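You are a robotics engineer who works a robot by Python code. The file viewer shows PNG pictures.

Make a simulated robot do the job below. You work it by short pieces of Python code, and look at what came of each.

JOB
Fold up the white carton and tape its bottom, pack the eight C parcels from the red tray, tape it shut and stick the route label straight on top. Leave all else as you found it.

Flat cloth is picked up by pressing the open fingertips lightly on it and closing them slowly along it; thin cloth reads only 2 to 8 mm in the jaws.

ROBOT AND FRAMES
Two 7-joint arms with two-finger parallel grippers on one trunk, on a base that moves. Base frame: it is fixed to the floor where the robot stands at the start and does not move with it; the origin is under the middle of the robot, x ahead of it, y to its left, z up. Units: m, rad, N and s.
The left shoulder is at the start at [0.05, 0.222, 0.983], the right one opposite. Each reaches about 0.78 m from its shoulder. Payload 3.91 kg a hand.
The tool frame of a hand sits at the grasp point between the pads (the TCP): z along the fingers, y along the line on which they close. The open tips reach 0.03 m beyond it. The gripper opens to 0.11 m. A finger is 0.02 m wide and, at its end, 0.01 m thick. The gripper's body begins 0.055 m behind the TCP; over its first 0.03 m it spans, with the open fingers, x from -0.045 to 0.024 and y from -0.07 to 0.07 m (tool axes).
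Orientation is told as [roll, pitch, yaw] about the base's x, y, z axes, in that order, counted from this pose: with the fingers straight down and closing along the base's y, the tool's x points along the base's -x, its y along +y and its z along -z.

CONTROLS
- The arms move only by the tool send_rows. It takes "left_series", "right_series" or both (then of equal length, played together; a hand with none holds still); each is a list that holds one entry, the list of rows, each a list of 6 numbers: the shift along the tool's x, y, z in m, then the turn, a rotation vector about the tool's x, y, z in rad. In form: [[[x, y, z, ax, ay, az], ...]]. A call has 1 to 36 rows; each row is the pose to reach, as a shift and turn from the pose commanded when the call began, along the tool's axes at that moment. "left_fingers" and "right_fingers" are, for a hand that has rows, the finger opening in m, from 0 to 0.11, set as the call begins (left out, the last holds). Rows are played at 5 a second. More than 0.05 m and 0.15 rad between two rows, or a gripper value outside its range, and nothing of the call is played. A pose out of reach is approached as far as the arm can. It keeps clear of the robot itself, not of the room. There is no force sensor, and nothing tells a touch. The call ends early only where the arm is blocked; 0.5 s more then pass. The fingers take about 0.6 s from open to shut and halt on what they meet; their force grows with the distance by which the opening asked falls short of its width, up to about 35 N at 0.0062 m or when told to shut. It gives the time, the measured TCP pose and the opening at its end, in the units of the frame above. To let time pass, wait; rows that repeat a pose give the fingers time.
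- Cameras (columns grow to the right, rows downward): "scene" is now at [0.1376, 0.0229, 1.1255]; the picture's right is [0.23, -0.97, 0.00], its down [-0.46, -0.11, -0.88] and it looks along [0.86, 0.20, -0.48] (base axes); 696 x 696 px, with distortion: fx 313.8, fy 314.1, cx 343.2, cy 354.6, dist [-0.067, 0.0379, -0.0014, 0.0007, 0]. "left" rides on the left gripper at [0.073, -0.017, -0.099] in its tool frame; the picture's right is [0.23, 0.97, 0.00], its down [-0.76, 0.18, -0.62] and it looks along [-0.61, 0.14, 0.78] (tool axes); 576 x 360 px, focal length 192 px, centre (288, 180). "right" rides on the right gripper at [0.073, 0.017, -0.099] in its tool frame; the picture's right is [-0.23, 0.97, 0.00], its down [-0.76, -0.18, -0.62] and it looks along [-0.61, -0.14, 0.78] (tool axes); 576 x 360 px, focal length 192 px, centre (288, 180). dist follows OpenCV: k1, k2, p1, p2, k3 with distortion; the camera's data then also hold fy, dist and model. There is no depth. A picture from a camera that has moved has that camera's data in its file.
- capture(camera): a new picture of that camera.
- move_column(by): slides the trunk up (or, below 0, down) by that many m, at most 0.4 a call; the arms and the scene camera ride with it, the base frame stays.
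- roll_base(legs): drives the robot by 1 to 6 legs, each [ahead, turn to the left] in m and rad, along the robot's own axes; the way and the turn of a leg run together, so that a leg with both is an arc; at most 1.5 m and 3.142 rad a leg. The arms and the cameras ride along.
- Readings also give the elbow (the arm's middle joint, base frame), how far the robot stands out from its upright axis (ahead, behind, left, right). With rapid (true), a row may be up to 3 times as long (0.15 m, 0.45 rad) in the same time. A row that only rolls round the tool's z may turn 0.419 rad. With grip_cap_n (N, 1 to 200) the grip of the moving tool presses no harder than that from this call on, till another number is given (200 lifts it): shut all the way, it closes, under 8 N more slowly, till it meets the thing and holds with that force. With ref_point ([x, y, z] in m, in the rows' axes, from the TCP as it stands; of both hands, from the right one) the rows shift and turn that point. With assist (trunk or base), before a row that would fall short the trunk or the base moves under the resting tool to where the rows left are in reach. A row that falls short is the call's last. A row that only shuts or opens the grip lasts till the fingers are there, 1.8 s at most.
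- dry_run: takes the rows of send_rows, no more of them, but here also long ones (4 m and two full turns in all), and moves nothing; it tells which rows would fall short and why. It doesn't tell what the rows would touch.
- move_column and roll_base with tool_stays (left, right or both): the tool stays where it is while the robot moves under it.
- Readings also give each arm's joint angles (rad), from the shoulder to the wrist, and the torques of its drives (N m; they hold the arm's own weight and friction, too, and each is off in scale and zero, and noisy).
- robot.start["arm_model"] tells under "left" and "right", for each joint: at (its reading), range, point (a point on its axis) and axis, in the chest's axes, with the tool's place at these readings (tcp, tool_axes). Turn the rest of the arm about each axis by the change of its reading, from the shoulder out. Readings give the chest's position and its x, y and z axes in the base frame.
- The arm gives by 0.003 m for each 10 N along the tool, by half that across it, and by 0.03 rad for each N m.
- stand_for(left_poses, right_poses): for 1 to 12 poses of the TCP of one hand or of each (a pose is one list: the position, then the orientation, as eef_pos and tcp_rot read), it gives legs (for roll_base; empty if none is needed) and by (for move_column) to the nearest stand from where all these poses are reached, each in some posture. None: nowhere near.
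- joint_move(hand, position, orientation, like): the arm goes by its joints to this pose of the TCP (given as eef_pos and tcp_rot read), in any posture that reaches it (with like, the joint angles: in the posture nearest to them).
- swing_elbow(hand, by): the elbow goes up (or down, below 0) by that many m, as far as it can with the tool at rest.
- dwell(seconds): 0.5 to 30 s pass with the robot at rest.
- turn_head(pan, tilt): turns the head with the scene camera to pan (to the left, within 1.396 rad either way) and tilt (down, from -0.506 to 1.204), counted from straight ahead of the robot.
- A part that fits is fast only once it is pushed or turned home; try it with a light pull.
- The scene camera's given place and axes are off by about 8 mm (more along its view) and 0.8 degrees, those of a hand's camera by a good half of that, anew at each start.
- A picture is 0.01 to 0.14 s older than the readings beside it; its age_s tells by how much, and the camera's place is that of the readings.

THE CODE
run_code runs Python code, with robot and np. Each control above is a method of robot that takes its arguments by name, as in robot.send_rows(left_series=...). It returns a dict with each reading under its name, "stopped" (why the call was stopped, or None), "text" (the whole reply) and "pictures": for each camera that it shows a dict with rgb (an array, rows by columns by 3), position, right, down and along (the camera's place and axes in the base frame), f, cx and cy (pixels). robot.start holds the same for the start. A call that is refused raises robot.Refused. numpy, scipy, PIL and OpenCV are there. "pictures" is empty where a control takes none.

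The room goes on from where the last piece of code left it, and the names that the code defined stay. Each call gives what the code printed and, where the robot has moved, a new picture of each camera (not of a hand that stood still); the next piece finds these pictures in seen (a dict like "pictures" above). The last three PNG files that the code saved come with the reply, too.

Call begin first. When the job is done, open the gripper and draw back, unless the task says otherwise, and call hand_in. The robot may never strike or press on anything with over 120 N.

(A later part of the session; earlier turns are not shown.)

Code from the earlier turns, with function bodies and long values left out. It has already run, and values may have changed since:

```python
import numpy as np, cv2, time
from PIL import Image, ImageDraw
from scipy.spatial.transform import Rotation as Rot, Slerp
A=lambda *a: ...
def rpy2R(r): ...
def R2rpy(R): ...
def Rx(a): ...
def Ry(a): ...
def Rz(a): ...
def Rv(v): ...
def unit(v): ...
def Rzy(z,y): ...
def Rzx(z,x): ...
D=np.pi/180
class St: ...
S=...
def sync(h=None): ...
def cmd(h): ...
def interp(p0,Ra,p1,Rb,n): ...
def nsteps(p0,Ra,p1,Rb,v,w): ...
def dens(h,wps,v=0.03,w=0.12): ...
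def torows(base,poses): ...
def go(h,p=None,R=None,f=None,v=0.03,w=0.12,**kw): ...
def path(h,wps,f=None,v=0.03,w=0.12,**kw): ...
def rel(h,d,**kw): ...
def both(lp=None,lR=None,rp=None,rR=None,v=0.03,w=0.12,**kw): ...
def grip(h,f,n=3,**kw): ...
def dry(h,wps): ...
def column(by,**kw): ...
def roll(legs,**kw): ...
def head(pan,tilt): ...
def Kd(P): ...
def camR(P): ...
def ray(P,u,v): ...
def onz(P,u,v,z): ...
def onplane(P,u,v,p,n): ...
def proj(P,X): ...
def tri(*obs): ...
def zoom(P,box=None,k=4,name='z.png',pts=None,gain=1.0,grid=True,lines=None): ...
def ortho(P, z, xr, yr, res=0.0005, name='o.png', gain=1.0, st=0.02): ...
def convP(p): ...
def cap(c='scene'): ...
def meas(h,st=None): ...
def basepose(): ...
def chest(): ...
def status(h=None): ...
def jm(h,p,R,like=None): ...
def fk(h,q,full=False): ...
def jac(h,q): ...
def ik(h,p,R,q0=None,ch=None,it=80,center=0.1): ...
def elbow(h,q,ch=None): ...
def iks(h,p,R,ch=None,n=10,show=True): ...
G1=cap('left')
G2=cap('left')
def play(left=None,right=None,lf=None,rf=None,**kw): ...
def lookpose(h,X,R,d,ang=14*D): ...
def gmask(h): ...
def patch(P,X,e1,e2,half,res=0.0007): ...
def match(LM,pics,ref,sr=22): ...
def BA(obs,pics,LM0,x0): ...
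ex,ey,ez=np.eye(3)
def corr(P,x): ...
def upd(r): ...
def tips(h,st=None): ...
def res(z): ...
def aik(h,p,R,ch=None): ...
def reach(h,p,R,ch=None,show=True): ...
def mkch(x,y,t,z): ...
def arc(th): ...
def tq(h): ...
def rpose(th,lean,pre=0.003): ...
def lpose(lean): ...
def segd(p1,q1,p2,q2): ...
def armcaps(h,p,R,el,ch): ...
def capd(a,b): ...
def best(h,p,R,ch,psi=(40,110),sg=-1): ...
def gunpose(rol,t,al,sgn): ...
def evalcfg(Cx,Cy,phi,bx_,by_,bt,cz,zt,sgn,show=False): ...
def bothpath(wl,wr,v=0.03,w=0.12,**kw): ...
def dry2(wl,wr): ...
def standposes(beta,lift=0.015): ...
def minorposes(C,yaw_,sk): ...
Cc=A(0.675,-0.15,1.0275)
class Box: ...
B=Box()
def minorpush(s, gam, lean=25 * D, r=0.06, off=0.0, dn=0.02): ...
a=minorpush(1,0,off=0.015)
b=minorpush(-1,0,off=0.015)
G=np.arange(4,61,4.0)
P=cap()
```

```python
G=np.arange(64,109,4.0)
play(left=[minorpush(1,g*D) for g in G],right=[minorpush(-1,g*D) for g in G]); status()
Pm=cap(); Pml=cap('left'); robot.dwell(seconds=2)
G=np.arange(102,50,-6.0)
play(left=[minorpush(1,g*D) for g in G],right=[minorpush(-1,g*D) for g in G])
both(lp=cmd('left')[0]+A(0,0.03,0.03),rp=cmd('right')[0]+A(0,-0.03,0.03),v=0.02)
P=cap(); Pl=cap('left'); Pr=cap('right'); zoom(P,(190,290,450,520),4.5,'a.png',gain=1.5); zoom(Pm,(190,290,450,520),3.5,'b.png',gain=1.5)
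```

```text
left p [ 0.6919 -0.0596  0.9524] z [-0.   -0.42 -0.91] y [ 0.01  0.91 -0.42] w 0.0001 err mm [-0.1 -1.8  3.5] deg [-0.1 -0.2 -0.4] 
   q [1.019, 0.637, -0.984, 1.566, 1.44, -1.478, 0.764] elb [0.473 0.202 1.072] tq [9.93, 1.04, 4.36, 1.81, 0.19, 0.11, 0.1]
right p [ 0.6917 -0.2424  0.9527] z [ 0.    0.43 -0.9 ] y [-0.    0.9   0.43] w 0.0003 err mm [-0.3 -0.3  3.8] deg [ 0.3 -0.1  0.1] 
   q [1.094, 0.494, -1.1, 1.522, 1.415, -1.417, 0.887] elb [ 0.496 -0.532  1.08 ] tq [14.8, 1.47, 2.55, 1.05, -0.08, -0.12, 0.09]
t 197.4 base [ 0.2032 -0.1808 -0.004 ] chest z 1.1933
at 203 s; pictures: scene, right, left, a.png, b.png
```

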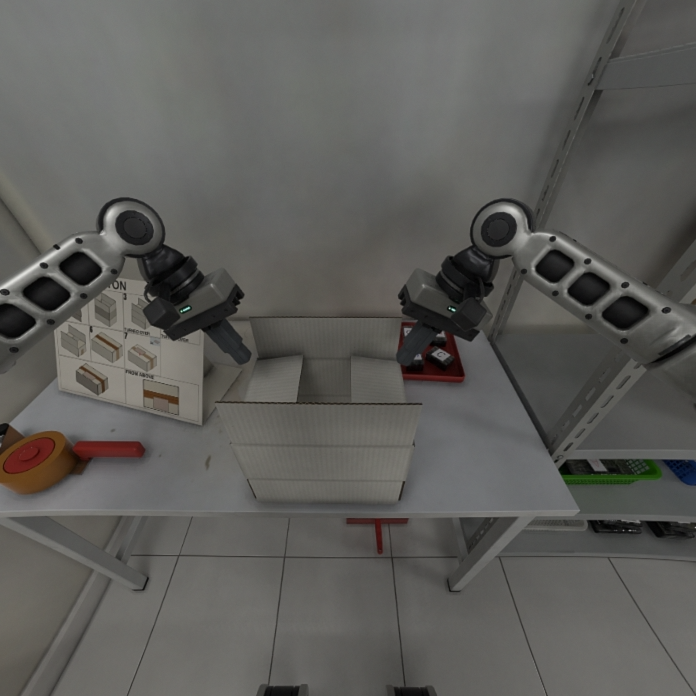

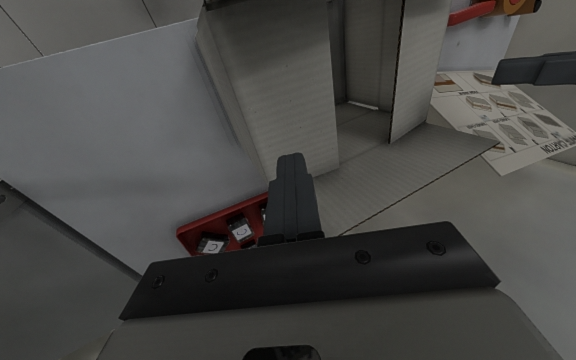

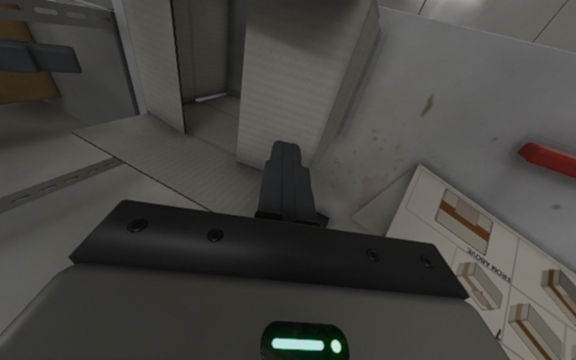

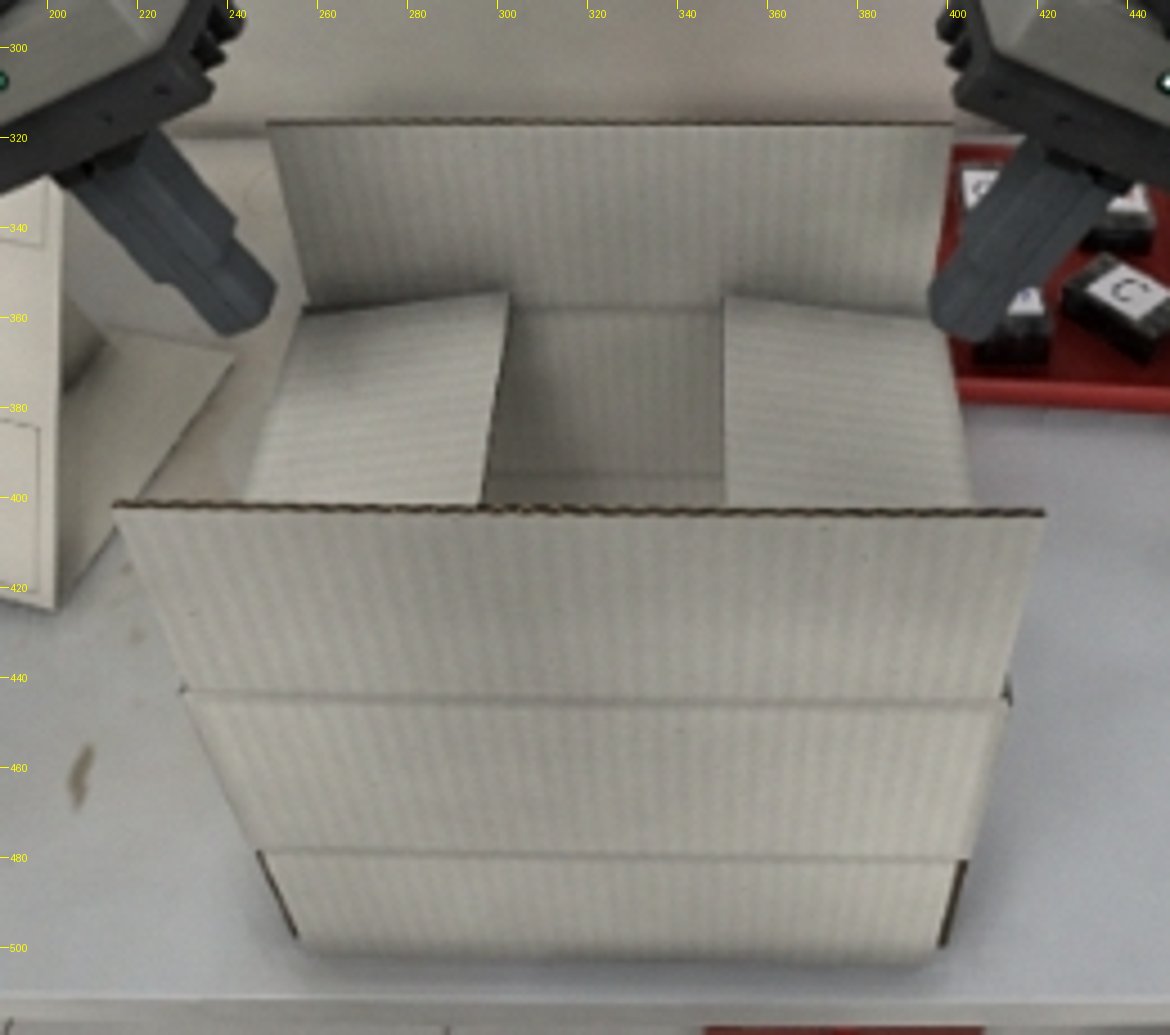

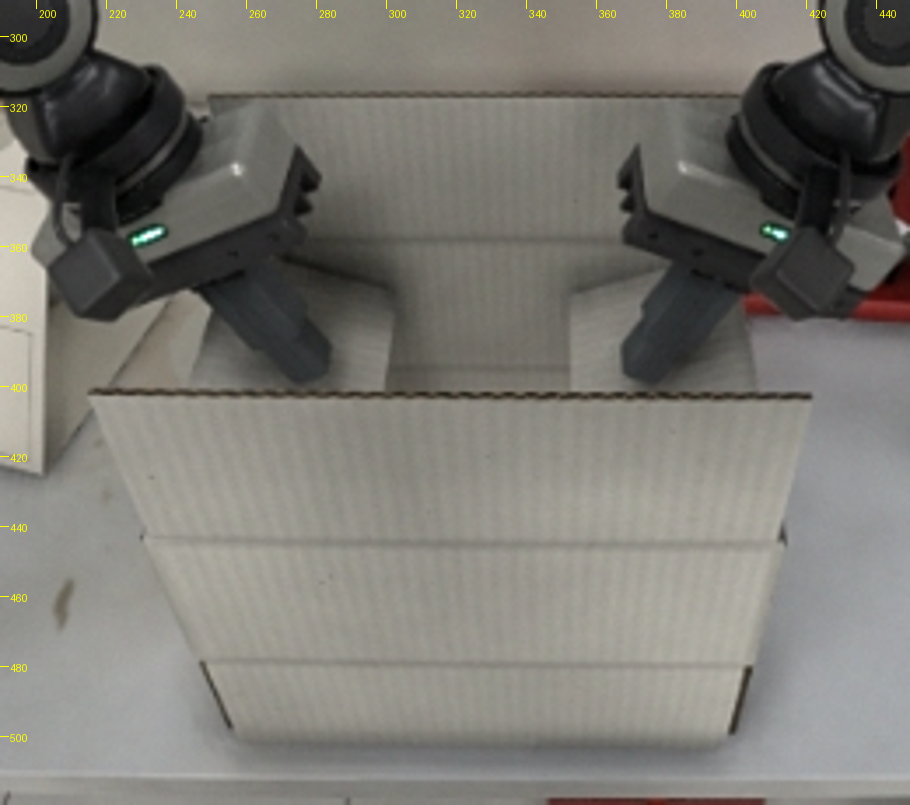

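```python
for uv in [(302,354),(349.8,354.8)]: print(onplane(P,*uv,(0.758,0,0),ex))
for uv in [(301,371.5),(352,373)]: print(onplane(Pm,*uv,(0.758,0,0),ex))
bothpath([minorpush(1,70*D,r=0.065)],[minorpush(-1,70*D,r=0.065)],v=0.02)
G=np.arange(77,118,4.0)
play(left=[minorpush(1,g*D,r=0.065) for g in G],right=[minorpush(-1,g*D,r=0.065) for g in G]); status()
for k in range(3): upd(robot.dwell(seconds=1.5)); print(tq('left'),tq('right'),(meas('left')[0]-cmd('left')[0])*1000)
G=np.arange(111,60,-7.0)
play(left=[minorpush(1,g*D,r=0.065) for g in G],right=[minorpush(-1,g*D,r=0.065) for g in G])
both(lp=cmd('left')[0]+A(0,0.04,0.05),rp=cmd('right')[0]+A(0,-0.04,0.05),v=0.02)
P=cap(); zoom(P,(190,290,450,520),4.5,'a.png',gain=1.5)
```

```text
[ 0.758  -0.1058  0.9571]
[ 0.758  -0.1917  0.9551]
[ 0.758  -0.0998  0.9138]
[ 0.758  -0.1963  0.9098]
left p [ 0.6913 -0.0587  0.9405] z [ 0.   -0.42 -0.91] y [ 0.    0.91 -0.42] w 0.0001 err mm [-0.7  0.2  2.6] deg [ 0.1 -0.1 -0.2] 
   q [1.009, 0.639, -0.998, 1.559, 1.433, -1.457, 0.756] elb [0.473 0.199 1.068] tq [9.48, 0.32, 4.1, 1.89, 0.26, 0.15, 0.07]
right p [ 0.6909 -0.242   0.9402] z [ 0.    0.42 -0.91] y [-0.    0.91  0.42] w 0.0003 err mm [-1.1 -0.9  2.3] deg [ 0.1 -0.1  0. ] 
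   q [1.094, 0.496, -1.134, 1.51, 1.417, -1.384, 0.88] elb [ 0.497 -0.531  1.078] tq [14.15, 0.53, 2.47, 1.23, 0.04, 0.28, 0.04]
t 206.4 base [ 0.2032 -0.1808 -0.004 ] chest z 1.1925
[9.99 0.65 4.7  2.05 0.28 0.08 0.06] [14.84  0.35  2.53  1.23  0.06  0.23  0.06] [-0.7189  0.1039  2.2467]
[10.34  0.93  4.74  2.11  0.33  0.11  0.06] [15.04  0.28  2.64  1.26  0.07  0.25  0.05] [-0.7976 -0.3008  2.7467]
[10.19  0.81  4.84  2.18  0.34  0.12  0.08] [15.23  0.31  2.68  1.29  0.1   0.25  0.06] [-0.7976 -0.3008  2.5467]
at 214 s; pictures: scene, right, left, a.png
```

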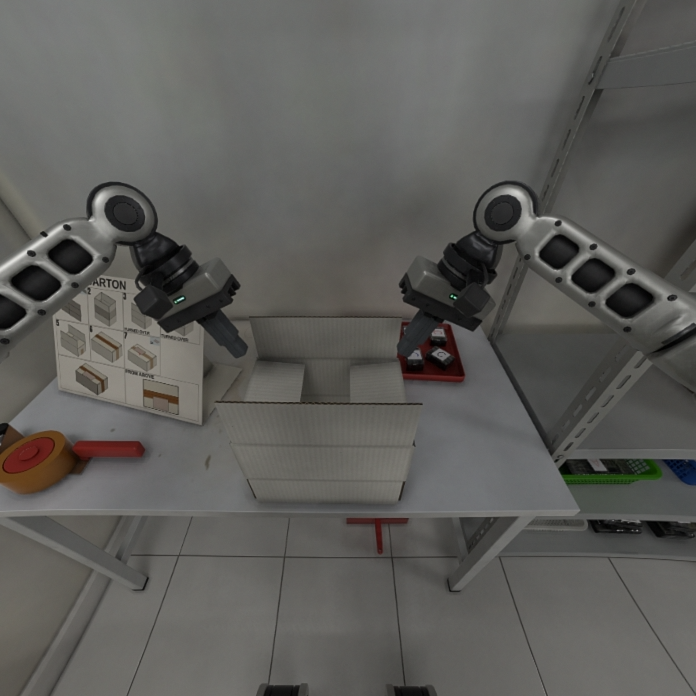

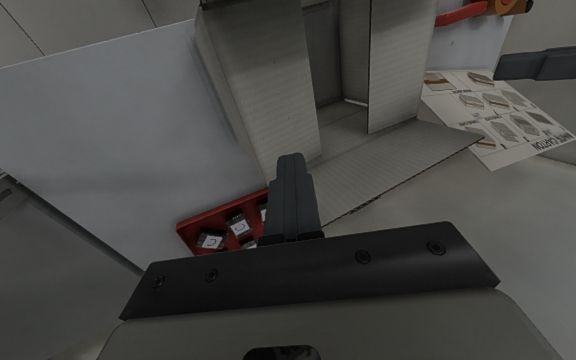

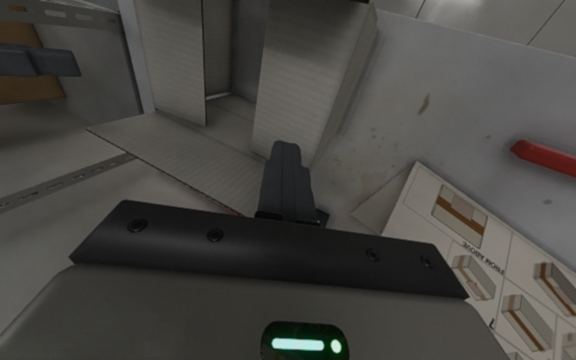

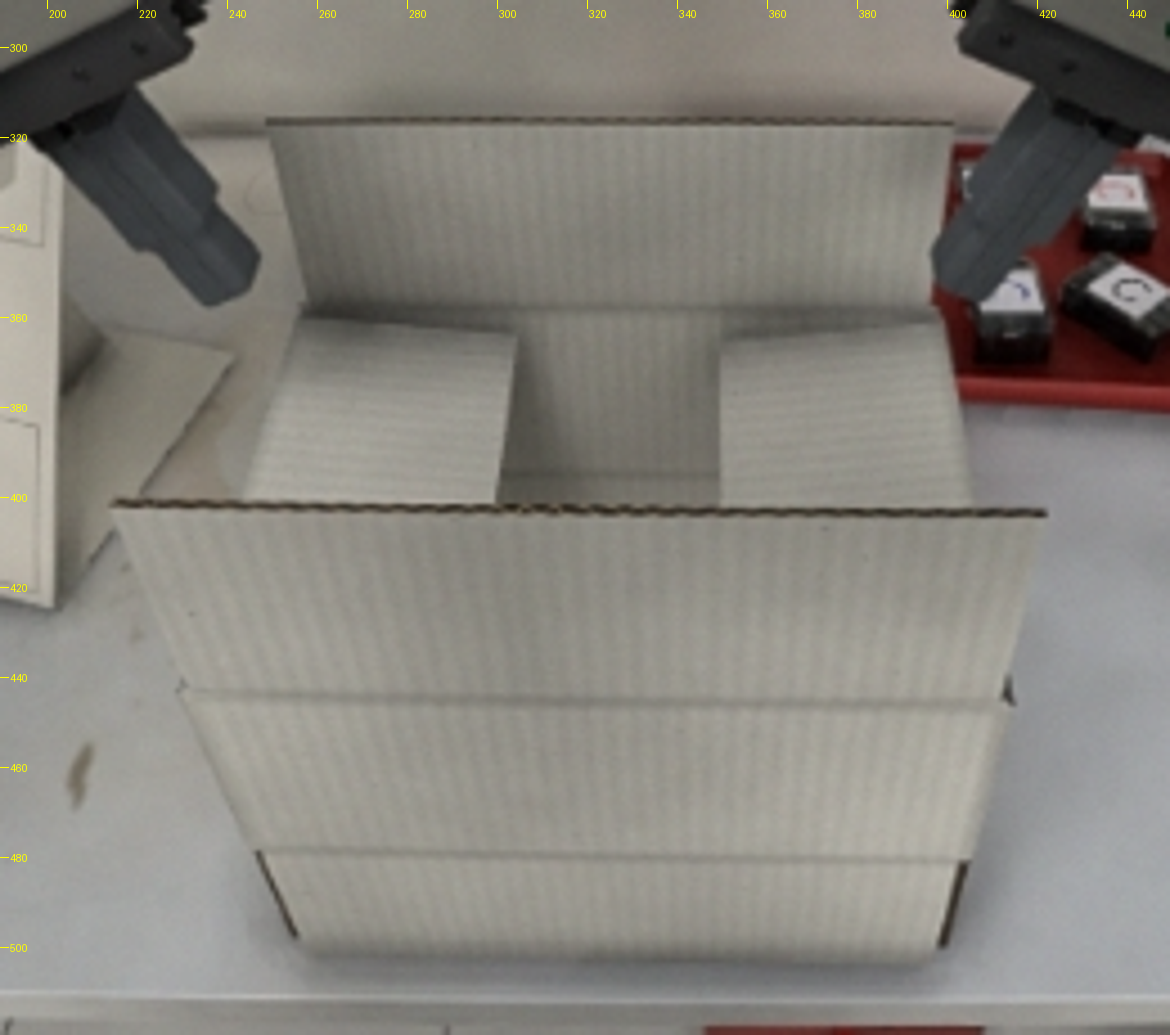

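```python
B.zh=0.9475
def majorpush(s,side,gam,lean=40*D,r=0.07,off=0.0,da=0.003):
    # s=+1: hand leans to +t ; side=+1: far flap (+n)
    t=B.t*s; n=np.cross(-ez,B.t)*side
    d=np.cos(gam)*ez-np.sin(gam)*n; nn=np.cos(gam)*n+np.sin(gam)*ez
    c=A(B.c[0],B.c[1],B.zh)+n*0.0905+t*da+d*r+nn*(0.0015+off)
    z=-np.cos(lean)*ez-np.sin(lean)*t; R=Rzx(z,t-ez)
    return c+n*0.0095*np.cos(gam)**0.3-R@A(0.009,0,0.029),R
def mj(g,**k):
    da=0.003+0.015*np.clip((g-50)/40,0,1); gg=min(g,89.99)*D
    return majorpush(1,-1,gg,da=da,**k),majorpush(-1,1,gg,da=da,**k)
a,b=mj(0,off=0.02)
wl=[(A(0.60,0.04,1.085),a[1]),(a[0]+A(0,0.03,0.055),a[1]),a]; wr=[(A(0.76,-0.32,1.085),b[1]),(b[0]+A(0,-0.03,0.055),b[1]),b]
print(a[0],b[0])
ok=dry2(wl+[mj(g)[0] for g in(0,45,90)],wr+[mj(g)[1] for g in(0,45,90)])
for g in (0,90): reach('left',*mj(g)[0]); reach('right',*mj(g)[1])
```

```text
[ 0.5505 -0.1353  1.0455] [ 0.7935 -0.1647  1.0455]
every row is in reach
   left [ 0.96  0.71 -0.86  2.12  1.55 -1.37 -0.35] m 0.39 psi 59 ok (24, 132, 114) elb [0.46 0.22 1.07]
   left [ 1.96  0.81 -2.03  2.12 -1.07  0.65  2.59] m 0.39 psi 108 ok (24, 132, 114) elb [0.46 0.24 1.27]
   right [ 1.57  0.26 -1.57  1.    2.13 -1.13 -0.97] m 0.67 psi 90 ok (-18, 126, 150) elb [ 0.55 -0.46  1.19]
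   right [ 1.57  0.26 -1.57  1.   -1.01  1.13  2.17] m 0.67 psi 90 ok (-18, 144, 168) elb [ 0.55 -0.46  1.19]
   left [ 1.    0.69 -1.04  1.76  1.6  -1.22 -0.69] m 0.75 psi 66 ok (12, 126, 120) elb [0.46 0.21 1.07]
   left [ 1.63  0.74 -1.88  1.76 -1.06  0.75  2.3 ] m 0.69 psi 102 ok (12, 132, 126) elb [0.49 0.23 1.2 ]
   right [ 1.44  0.5  -1.61  1.49  1.93 -0.9  -0.76] m 0.90 psi 90 ok (-12, 126, 144) elb [ 0.52 -0.53  1.16]
   right [ 1.6   0.48 -1.84  1.49 -1.01  0.77  2.29] m 0.71 psi 102 ok (-12, 138, 156) elb [ 0.53 -0.53  1.19]
at 214 s; pictures: scene
```

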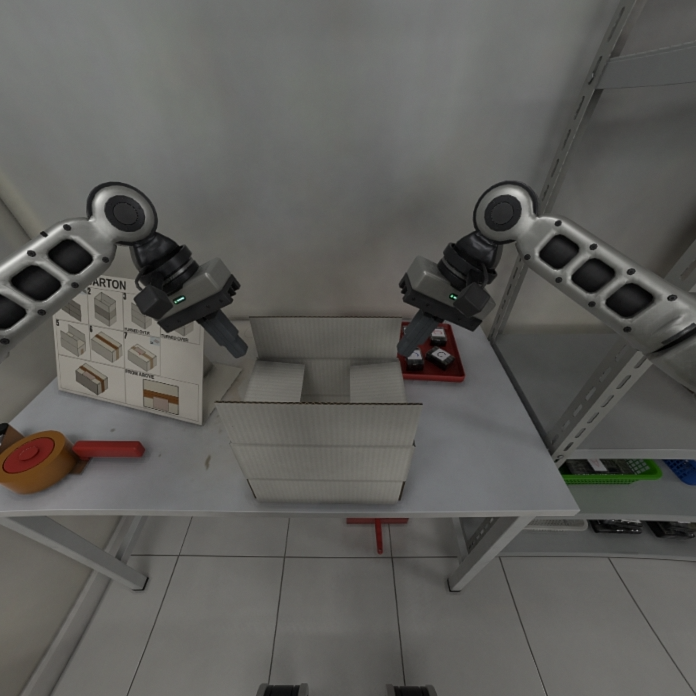

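```python
bothpath(wl,wr,v=0.03); status()
P0_=cap()
a,b=mj(0); bothpath([a],[b],v=0.005)
G=np.arange(4,49,4.0)
play(left=[mj(g)[0] for g in G],right=[mj(g)[1] for g in G]); status()
P=cap(); zoom(P,(190,270,470,520),4.5,'a.png',gain=1.5)
```

```text
left p [ 0.55   -0.1361  1.0436] z [ 0.   -0.64 -0.77] y [1. 0. 0.] w 0.0001 err mm [-0.5 -0.8 -1.9] deg [0.1 0.  0. ] 
   q [0.918, 0.733, -0.848, 2.208, 1.524, -1.367, -0.302] elb [0.446 0.227 1.065] tq [8.82, 1.49, 5.44, 1.88, 0.27, 0.66, -0.02]
right p [ 0.7935 -0.1662  1.0451] z [-0.    0.64 -0.77] y [-1. -0.  0.] w 0.0003 err mm [ 0.  -1.4 -0.4] deg [-0.2  0.1  0. ] 
   q [1.33, 0.11, -0.958, 0.815, 1.566, -1.415, -0.99] elb [ 0.544 -0.424  1.135] tq [21.63, -1.24, 2.63, 2.06, 0.42, 0.59, -0.01]
t 219.2 base [ 0.2031 -0.1809 -0.004 ] chest z 1.1967
left p [ 0.6208 -0.1346  1.0247] z [-0.   -0.65 -0.76] y [ 1.   -0.01 -0.  ] w 0.0001 err mm [-3.3  0.7  1.2] deg [-0.2  0.1 -0.3] 
   q [0.953, 0.639, -0.871, 1.902, 1.538, -1.375, -0.525] elb [0.463 0.206 1.061] tq [10.34, 1.76, 5.66, 0.25, -0.8, 0.56, 0.01]
right p [ 0.7203 -0.1668  1.0252] z [ 0.01  0.64 -0.76] y [-1.    0.01 -0.01] w 0.0003 err mm [ 0.4 -2.1  1.7] deg [ 0.2 -0.4 -0.4] 
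   q [1.166, 0.316, -0.995, 1.356, 1.525, -1.342, -0.703] elb [ 0.522 -0.483  1.09 ] tq [15.87, -1.06, 2.32, 2.09, 0.95, -0.62, 0.02]
t 223.2 base [ 0.2032 -0.1808 -0.004 ] chest z 1.1943
at 223 s; pictures: scene, right, left, a.png
```

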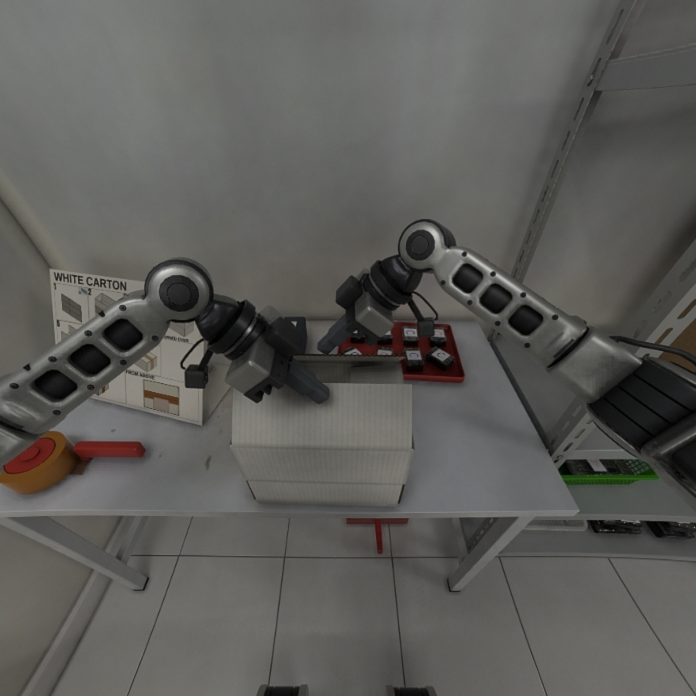

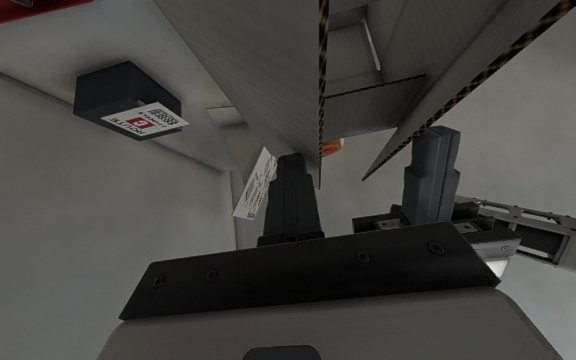

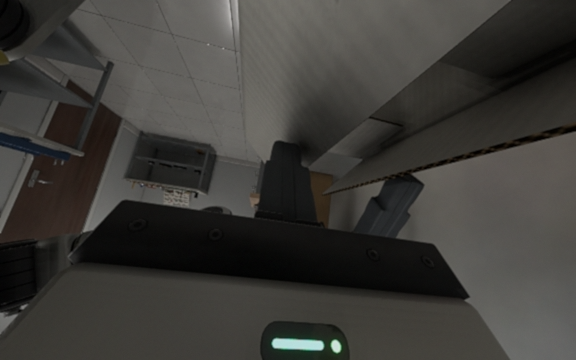

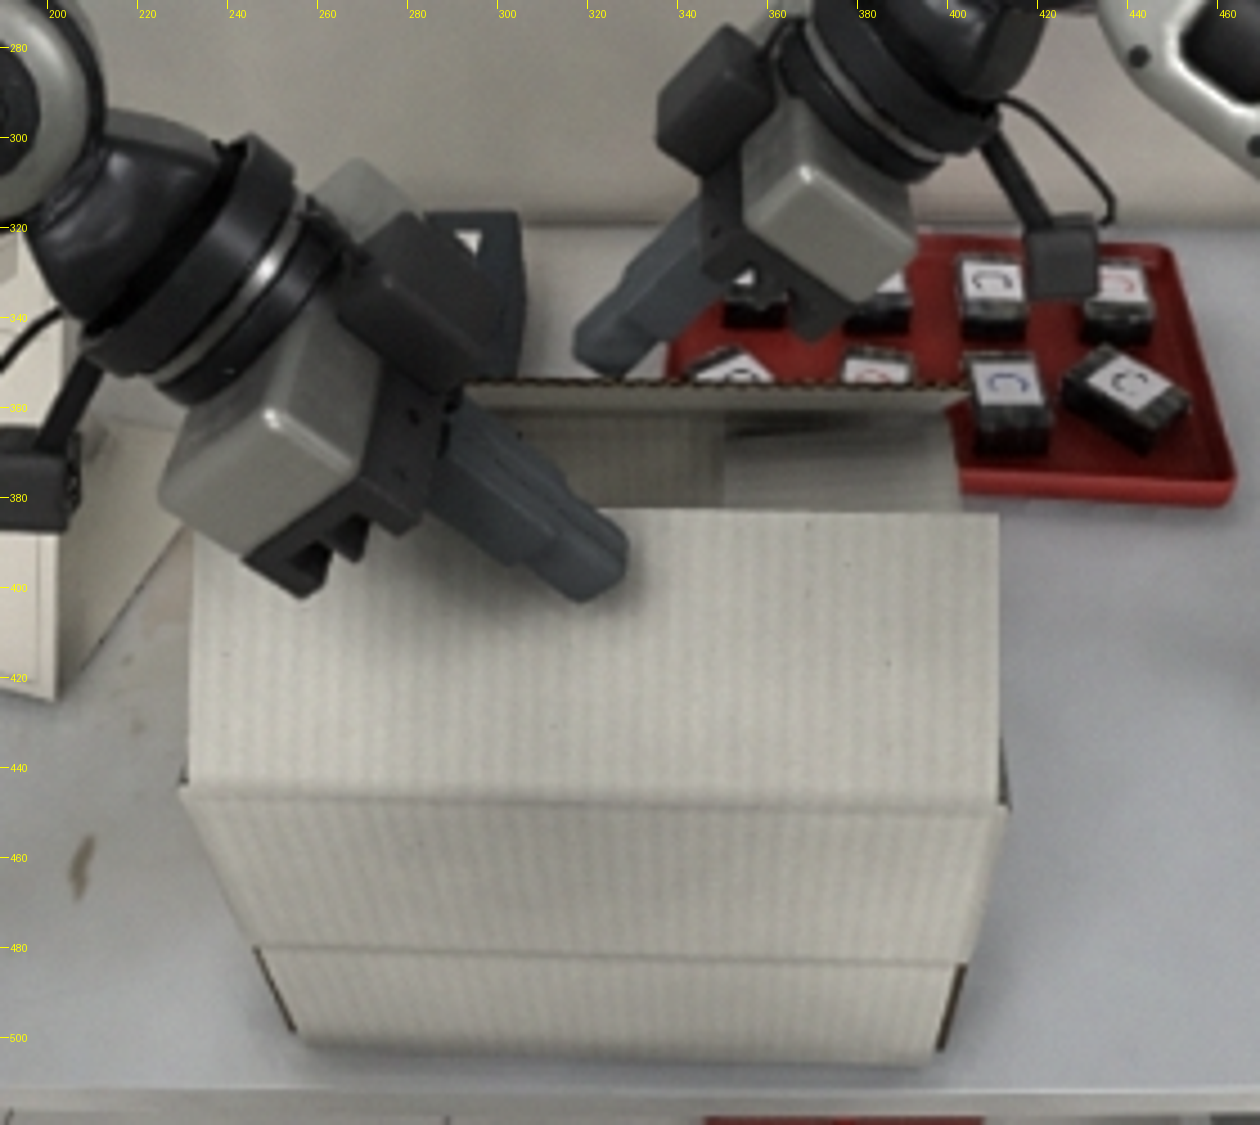

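```python
G=list(np.arange(52,89,4.0))+[90]
play(left=[mj(g)[0] for g in G],right=[mj(g)[1] for g in G]); status()
for dz in (0.002,0.002,0.002):
    both(lp=cmd('left')[0]-ez*dz,rp=cmd('right')[0]-ez*dz); print(meas('left')[0][2],meas('right')[0][2],(meas('left')[0]-cmd('left')[0])*1000,(meas('right')[0]-cmd('right')[0])*1000,tq('left')[:4],tq('right')[:4])
P=cap(); zoom(P,(190,290,470,520),4.5,'a.png',gain=1.5)
```

```text
left p [ 0.6509 -0.1211  0.9802] z [-0.   -0.65 -0.76] y [ 1. -0.  0.] w 0.0001 err mm [ 0.1 -0.8  3.2] deg [-0.3  0.  -0.2] 
   q [0.908, 0.641, -0.906, 1.756, 1.534, -1.312, -0.7] elb [0.458 0.203 1.05 ] tq [11.12, 2.16, 5.34, 1.38, -0.45, 0.22, 0.1]
right p [ 0.6929 -0.1785  0.9792] z [ 0.01  0.65 -0.76] y [-1.    0.   -0.01] w 0.0003 err mm [-0.3  1.2  2.2] deg [ 0.5 -0.4 -0.2] 
   q [1.038, 0.403, -1.009, 1.496, 1.484, -1.274, -0.698] elb [ 0.501 -0.51   1.059] tq [14.32, 1.43, 2.16, 1.6, 0.35, -0.67, -0.01]
t 225.8 base [ 0.2032 -0.1808 -0.004 ] chest z 1.1942
0.9773 0.9782 [ 1.3311 -1.8108  2.2874] [-0.4318  1.0546  3.1874] [9.52 2.04 4.77 1.28] [15.2   0.56  2.38  1.25]
0.975 0.9757 [-0.4082 -0.3361  1.9874] [ 0.0993 -0.4075  2.6874] [9.81 1.94 4.88 1.66] [15.03  1.47  2.47  1.71]
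0.973 0.9729 [0.4257 0.2677 1.9874] [-1.5864 -0.9446  1.8874] [9.16 1.99 4.49 1.98] [15.4   0.85  2.68  0.92]
at 228 s; pictures: scene, right, left, a.png
```

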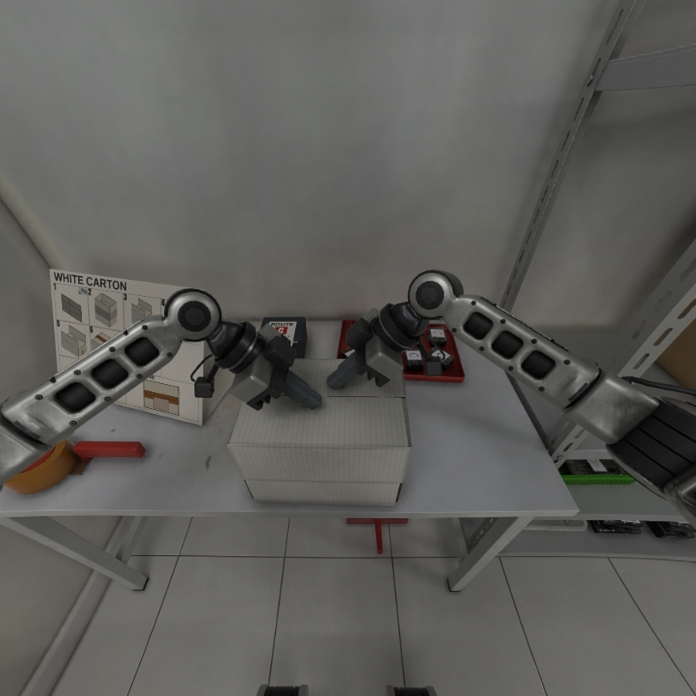

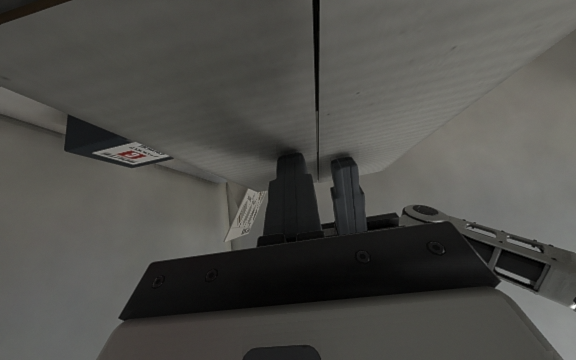

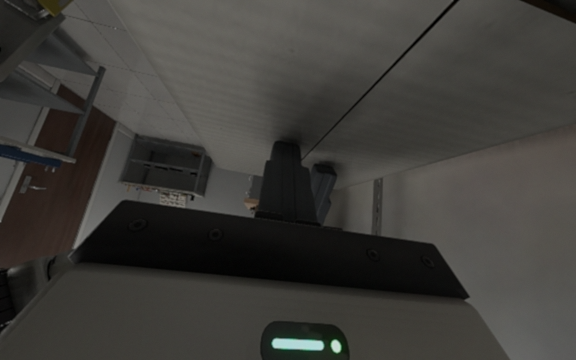

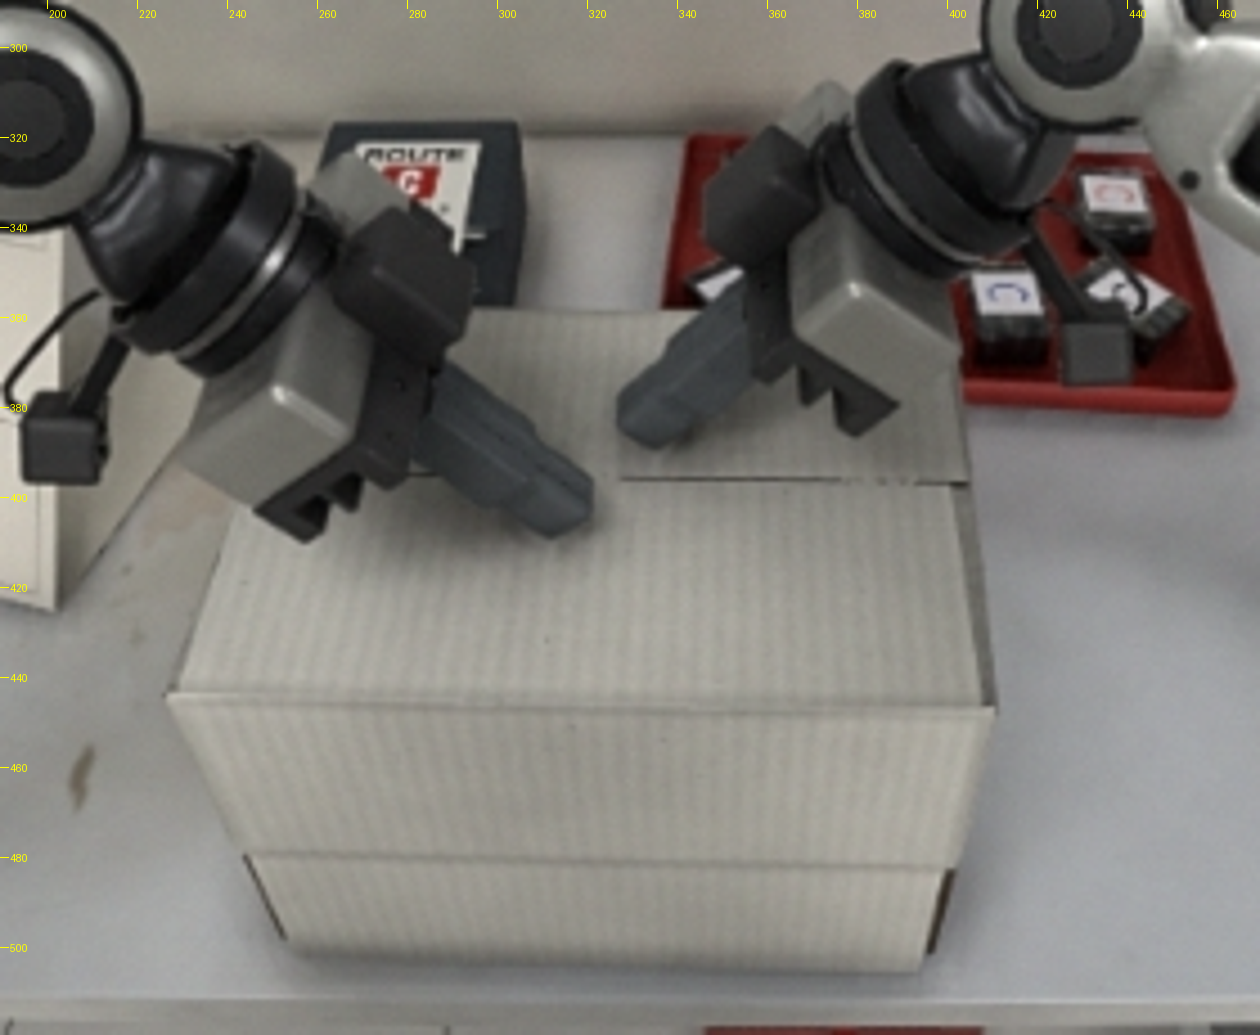

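```python
both(lp=cmd('left')[0]-ey*0.004,rp=cmd('right')[0]+ey*0.004,v=0.002)
for dz in (0.002,0.002):
    both(lp=cmd('left')[0]-ez*dz,rp=cmd('right')[0]-ez*dz); print(meas('left')[0][2],meas('right')[0][2],(meas('left')[0]-cmd('left')[0])*1000,(meas('right')[0]-cmd('right')[0])*1000,tq('left')[:4],tq('right')[:4])
for s_ in (3,7,20,30):
    upd(robot.dwell(seconds=s_)); print(meas('left')[0][2],meas('right')[0][2],tq('left'),tq('right'))
P=cap(); zoom(P,(190,290,470,520),4.5,'a.png',gain=1.5)
```

```text
0.9715 0.9726 [1.0587 0.6609 2.4874] [-1.8814 -2.2682  3.5874] [9.14 0.95 4.6  1.63] [14.08 -0.83  2.13  1.86]
0.9715 0.9726 [1.101  0.7515 4.4874] [-1.9238 -2.3588  5.5874] [8.3  1.58 3.75 1.14] [12.54 -1.12  1.61  1.29]
0.9714 0.9725 [ 8.86  1.13  3.68  1.07 -0.25  0.02  0.05] [13.21 -0.76  1.5   1.57  0.13 -0.01  0.06]
0.9714 0.9725 [ 8.91  1.57  3.75  1.26 -0.26 -0.01  0.04] [13.29 -0.69  1.52  1.54  0.13 -0.04  0.06]
0.9714 0.9725 [ 8.92  1.35  3.83  1.2  -0.27 -0.06  0.07] [13.23 -0.53  1.52  1.48  0.11 -0.12  0.08]
0.9713 0.9725 [ 8.82  1.8   3.73  1.11 -0.26 -0.07  0.04] [13.29 -0.26  1.5   1.43  0.08 -0.2   0.08]
at 289 s; pictures: scene, a.png
```

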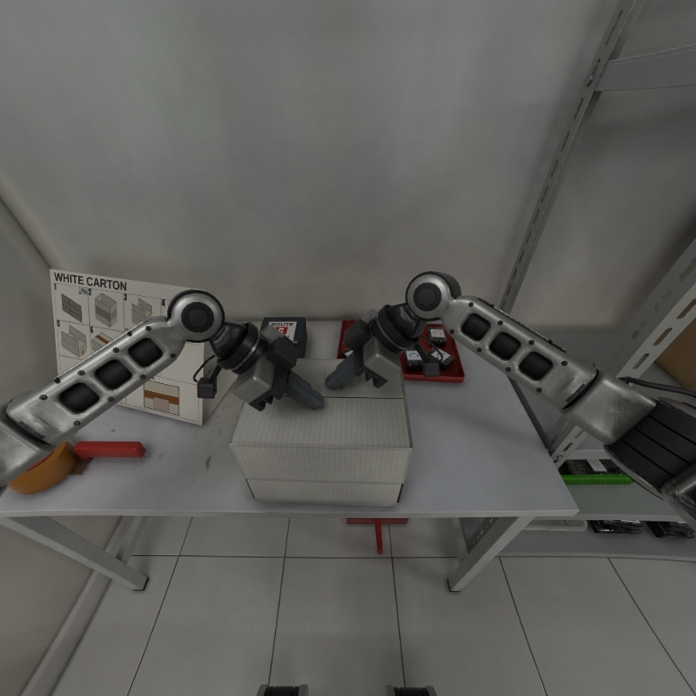

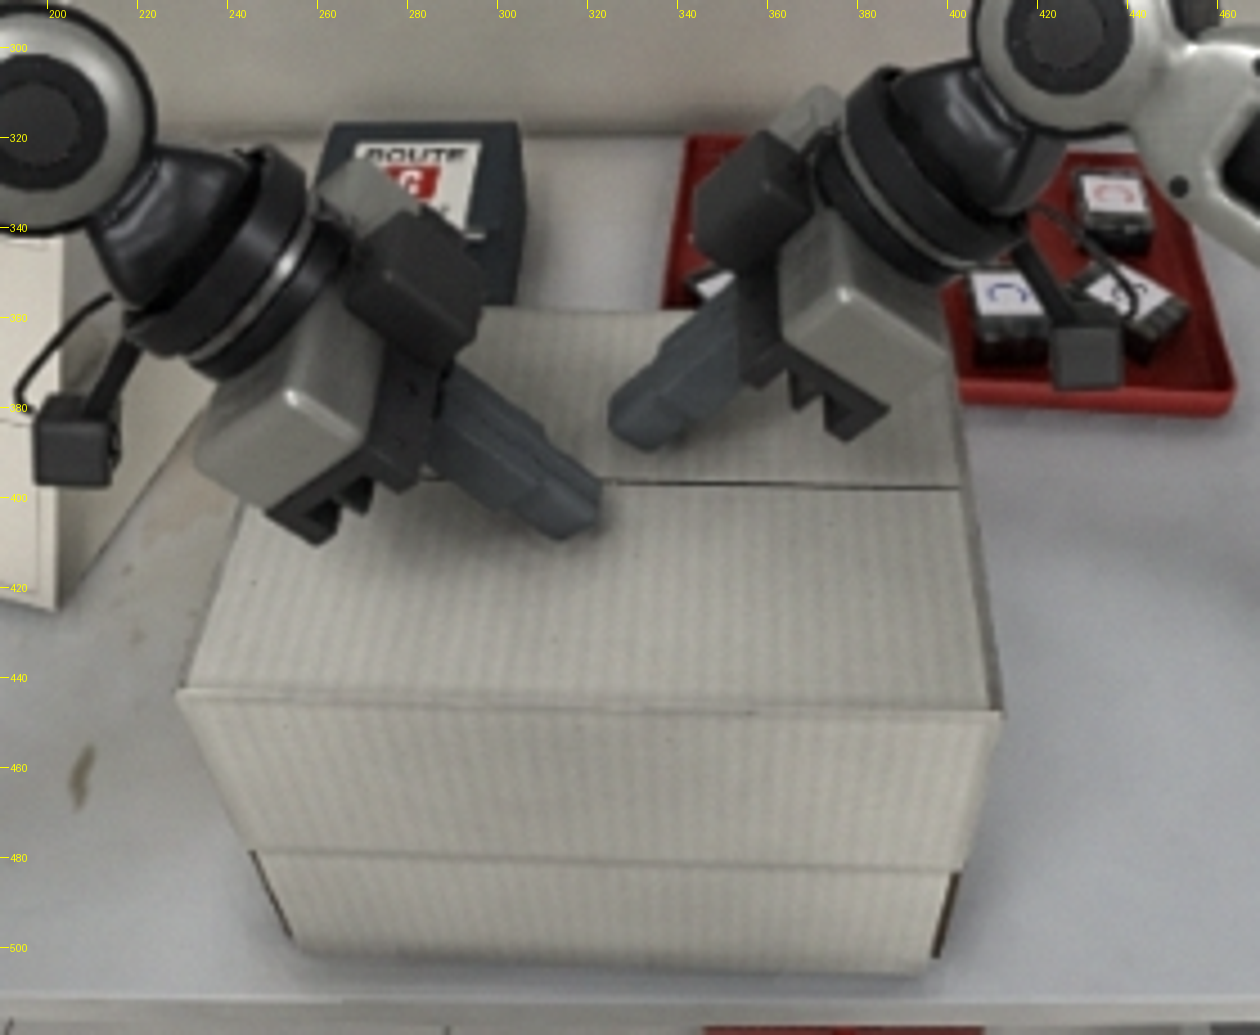

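```python
pl,Rl=cmd('left'); pr,Rr=cmd('right'); L=[];Rr_=[]
for g in np.arange(3,46,3.0)*D:
    L.append((pl+A(-0.07*(1-np.cos(g)),0,0.07*np.sin(g)),Rl)); Rr_.append((pr+A(0.07*(1-np.cos(g)),0,0.07*np.sin(g)),Rr))
play(left=L,right=Rr_)
both(lp=cmd('left')[0]+A(0,0.10,0.04),rp=cmd('right')[0]+A(0,-0.10,0.04),v=0.03)
P=cap(); robot.dwell(seconds=10); P2=cap()
i1=zoom(P,(200,320,450,520),4,'t.png',gain=1.5); i2=zoom(P2,(200,320,450,520),4,'t.png',gain=1.5)
Image.fromarray(np.hstack([np.array(i1),np.array(i2)])).save('a.png')
```

```text
at 304 s; pictures: scene, right, left, t.png, a.png
```

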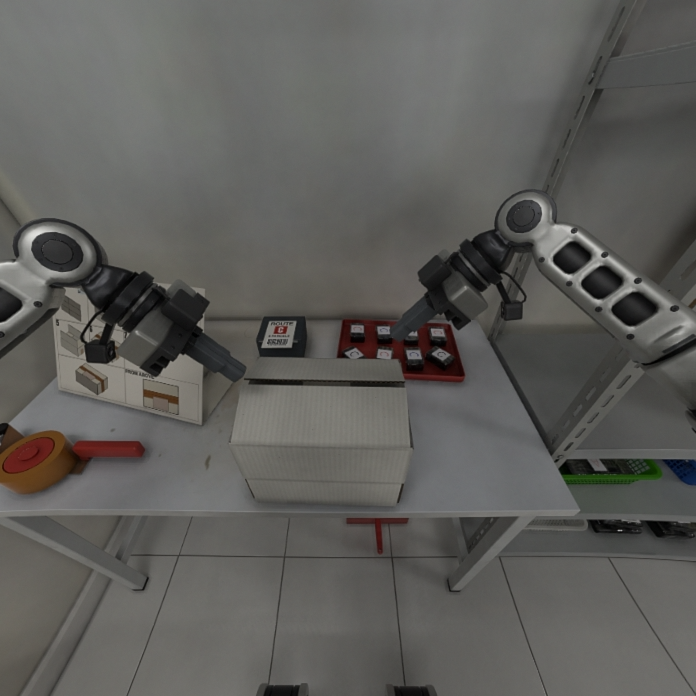

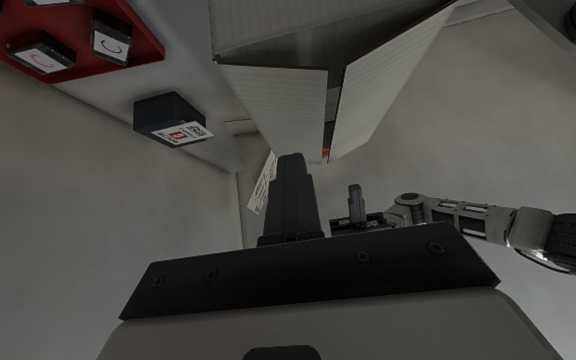

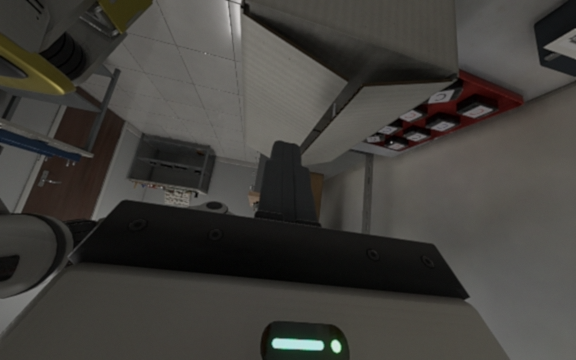

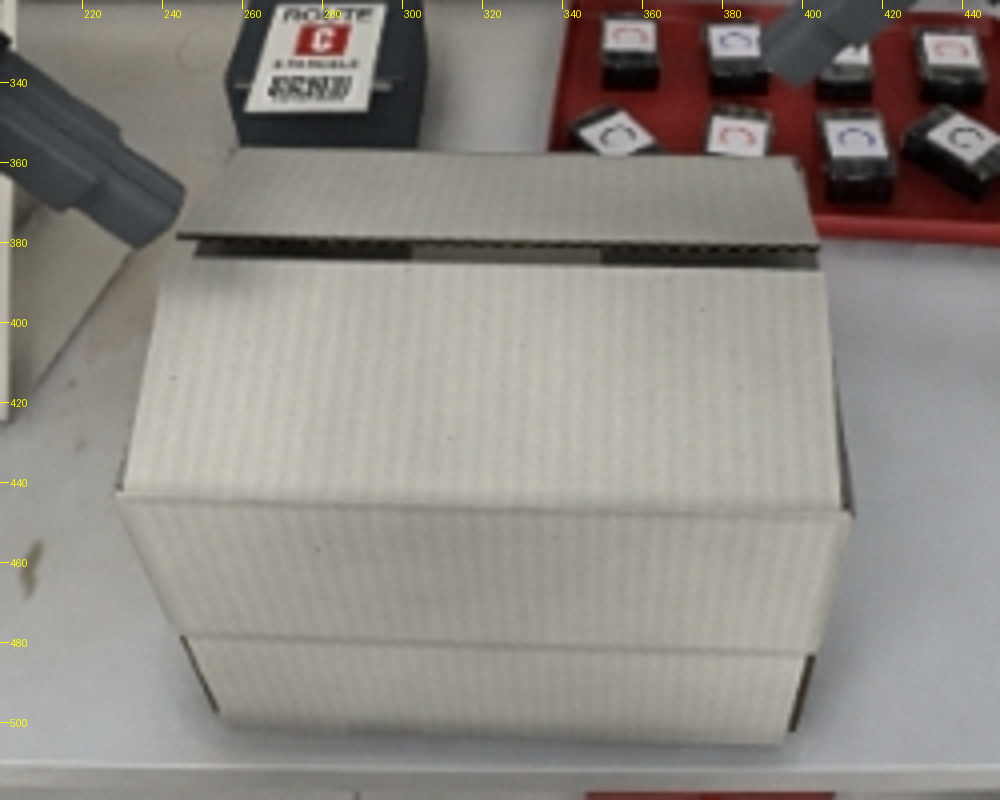

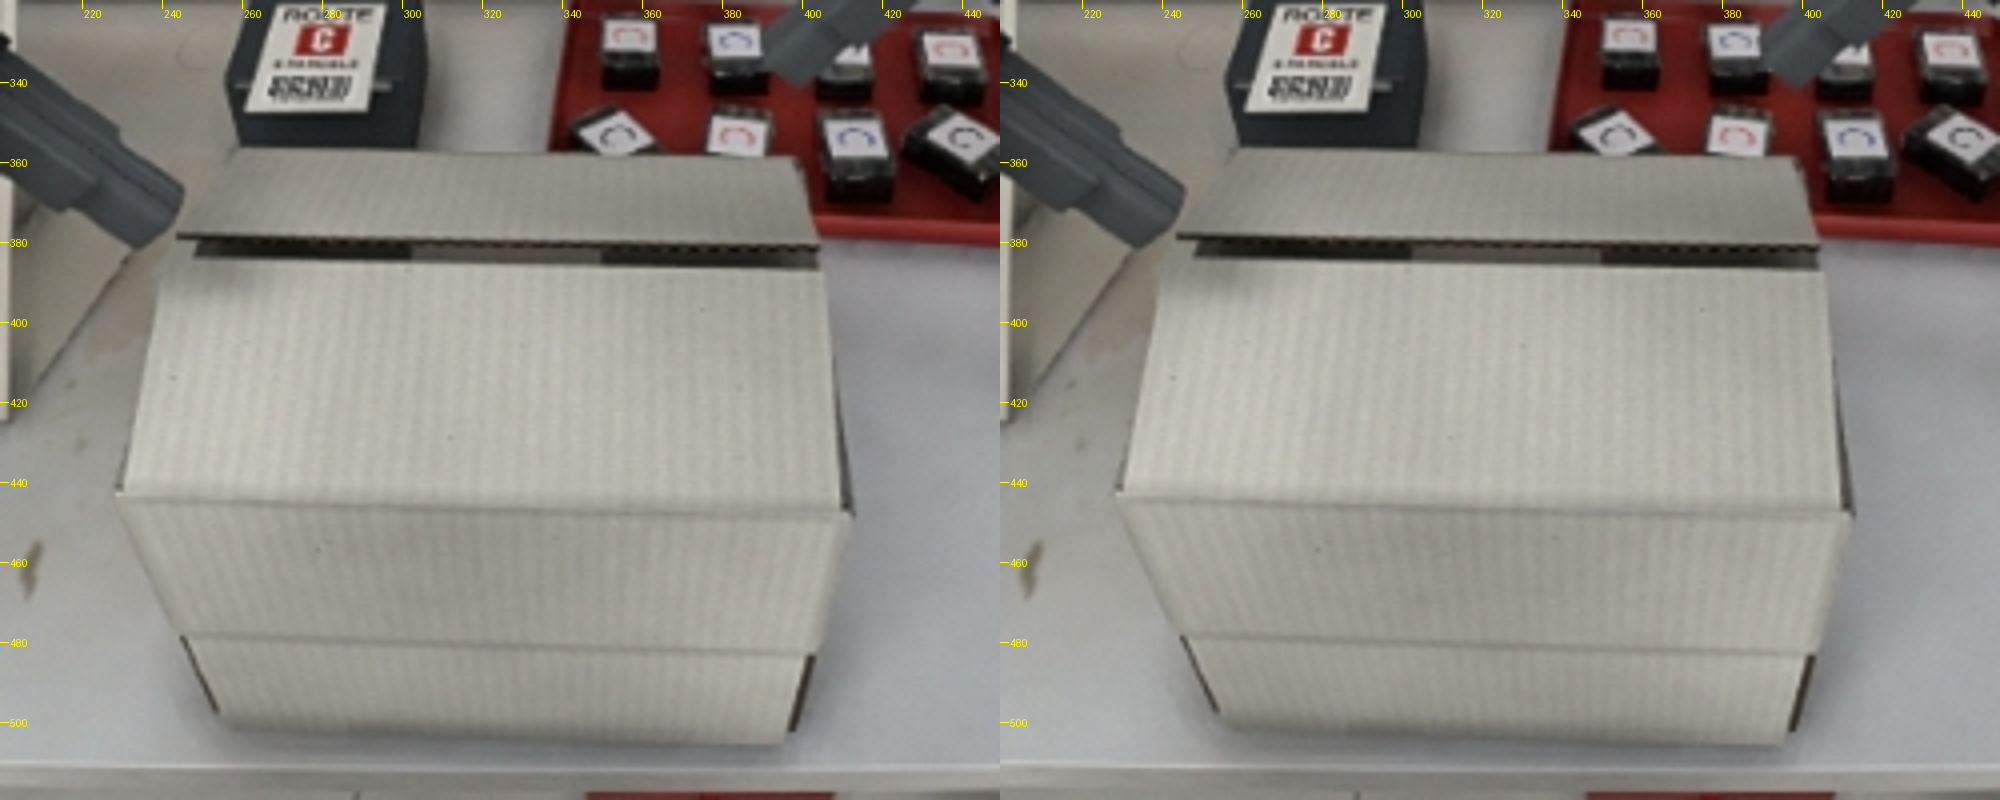

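```python
g1=corr(G1,S.x); g2=corr(G2,S.x); g3=corr(S.seq['left'][1][0],S.x); g4=corr(S.seq['left'][7][0],S.x); g5=corr(S.seq['left'][6][0],S.x)
zoom(g1,(70,0,390,175),5,'a.png',gain=1.8)
zoom(g3,(310,0,576,135),6,'b.png',gain=1.8)
zoom(S.Pstart,(30,385,210,480),8,'c.png',gain=1.6)
```

```text
at 304 s; pictures: a.png, b.png, c.png
```

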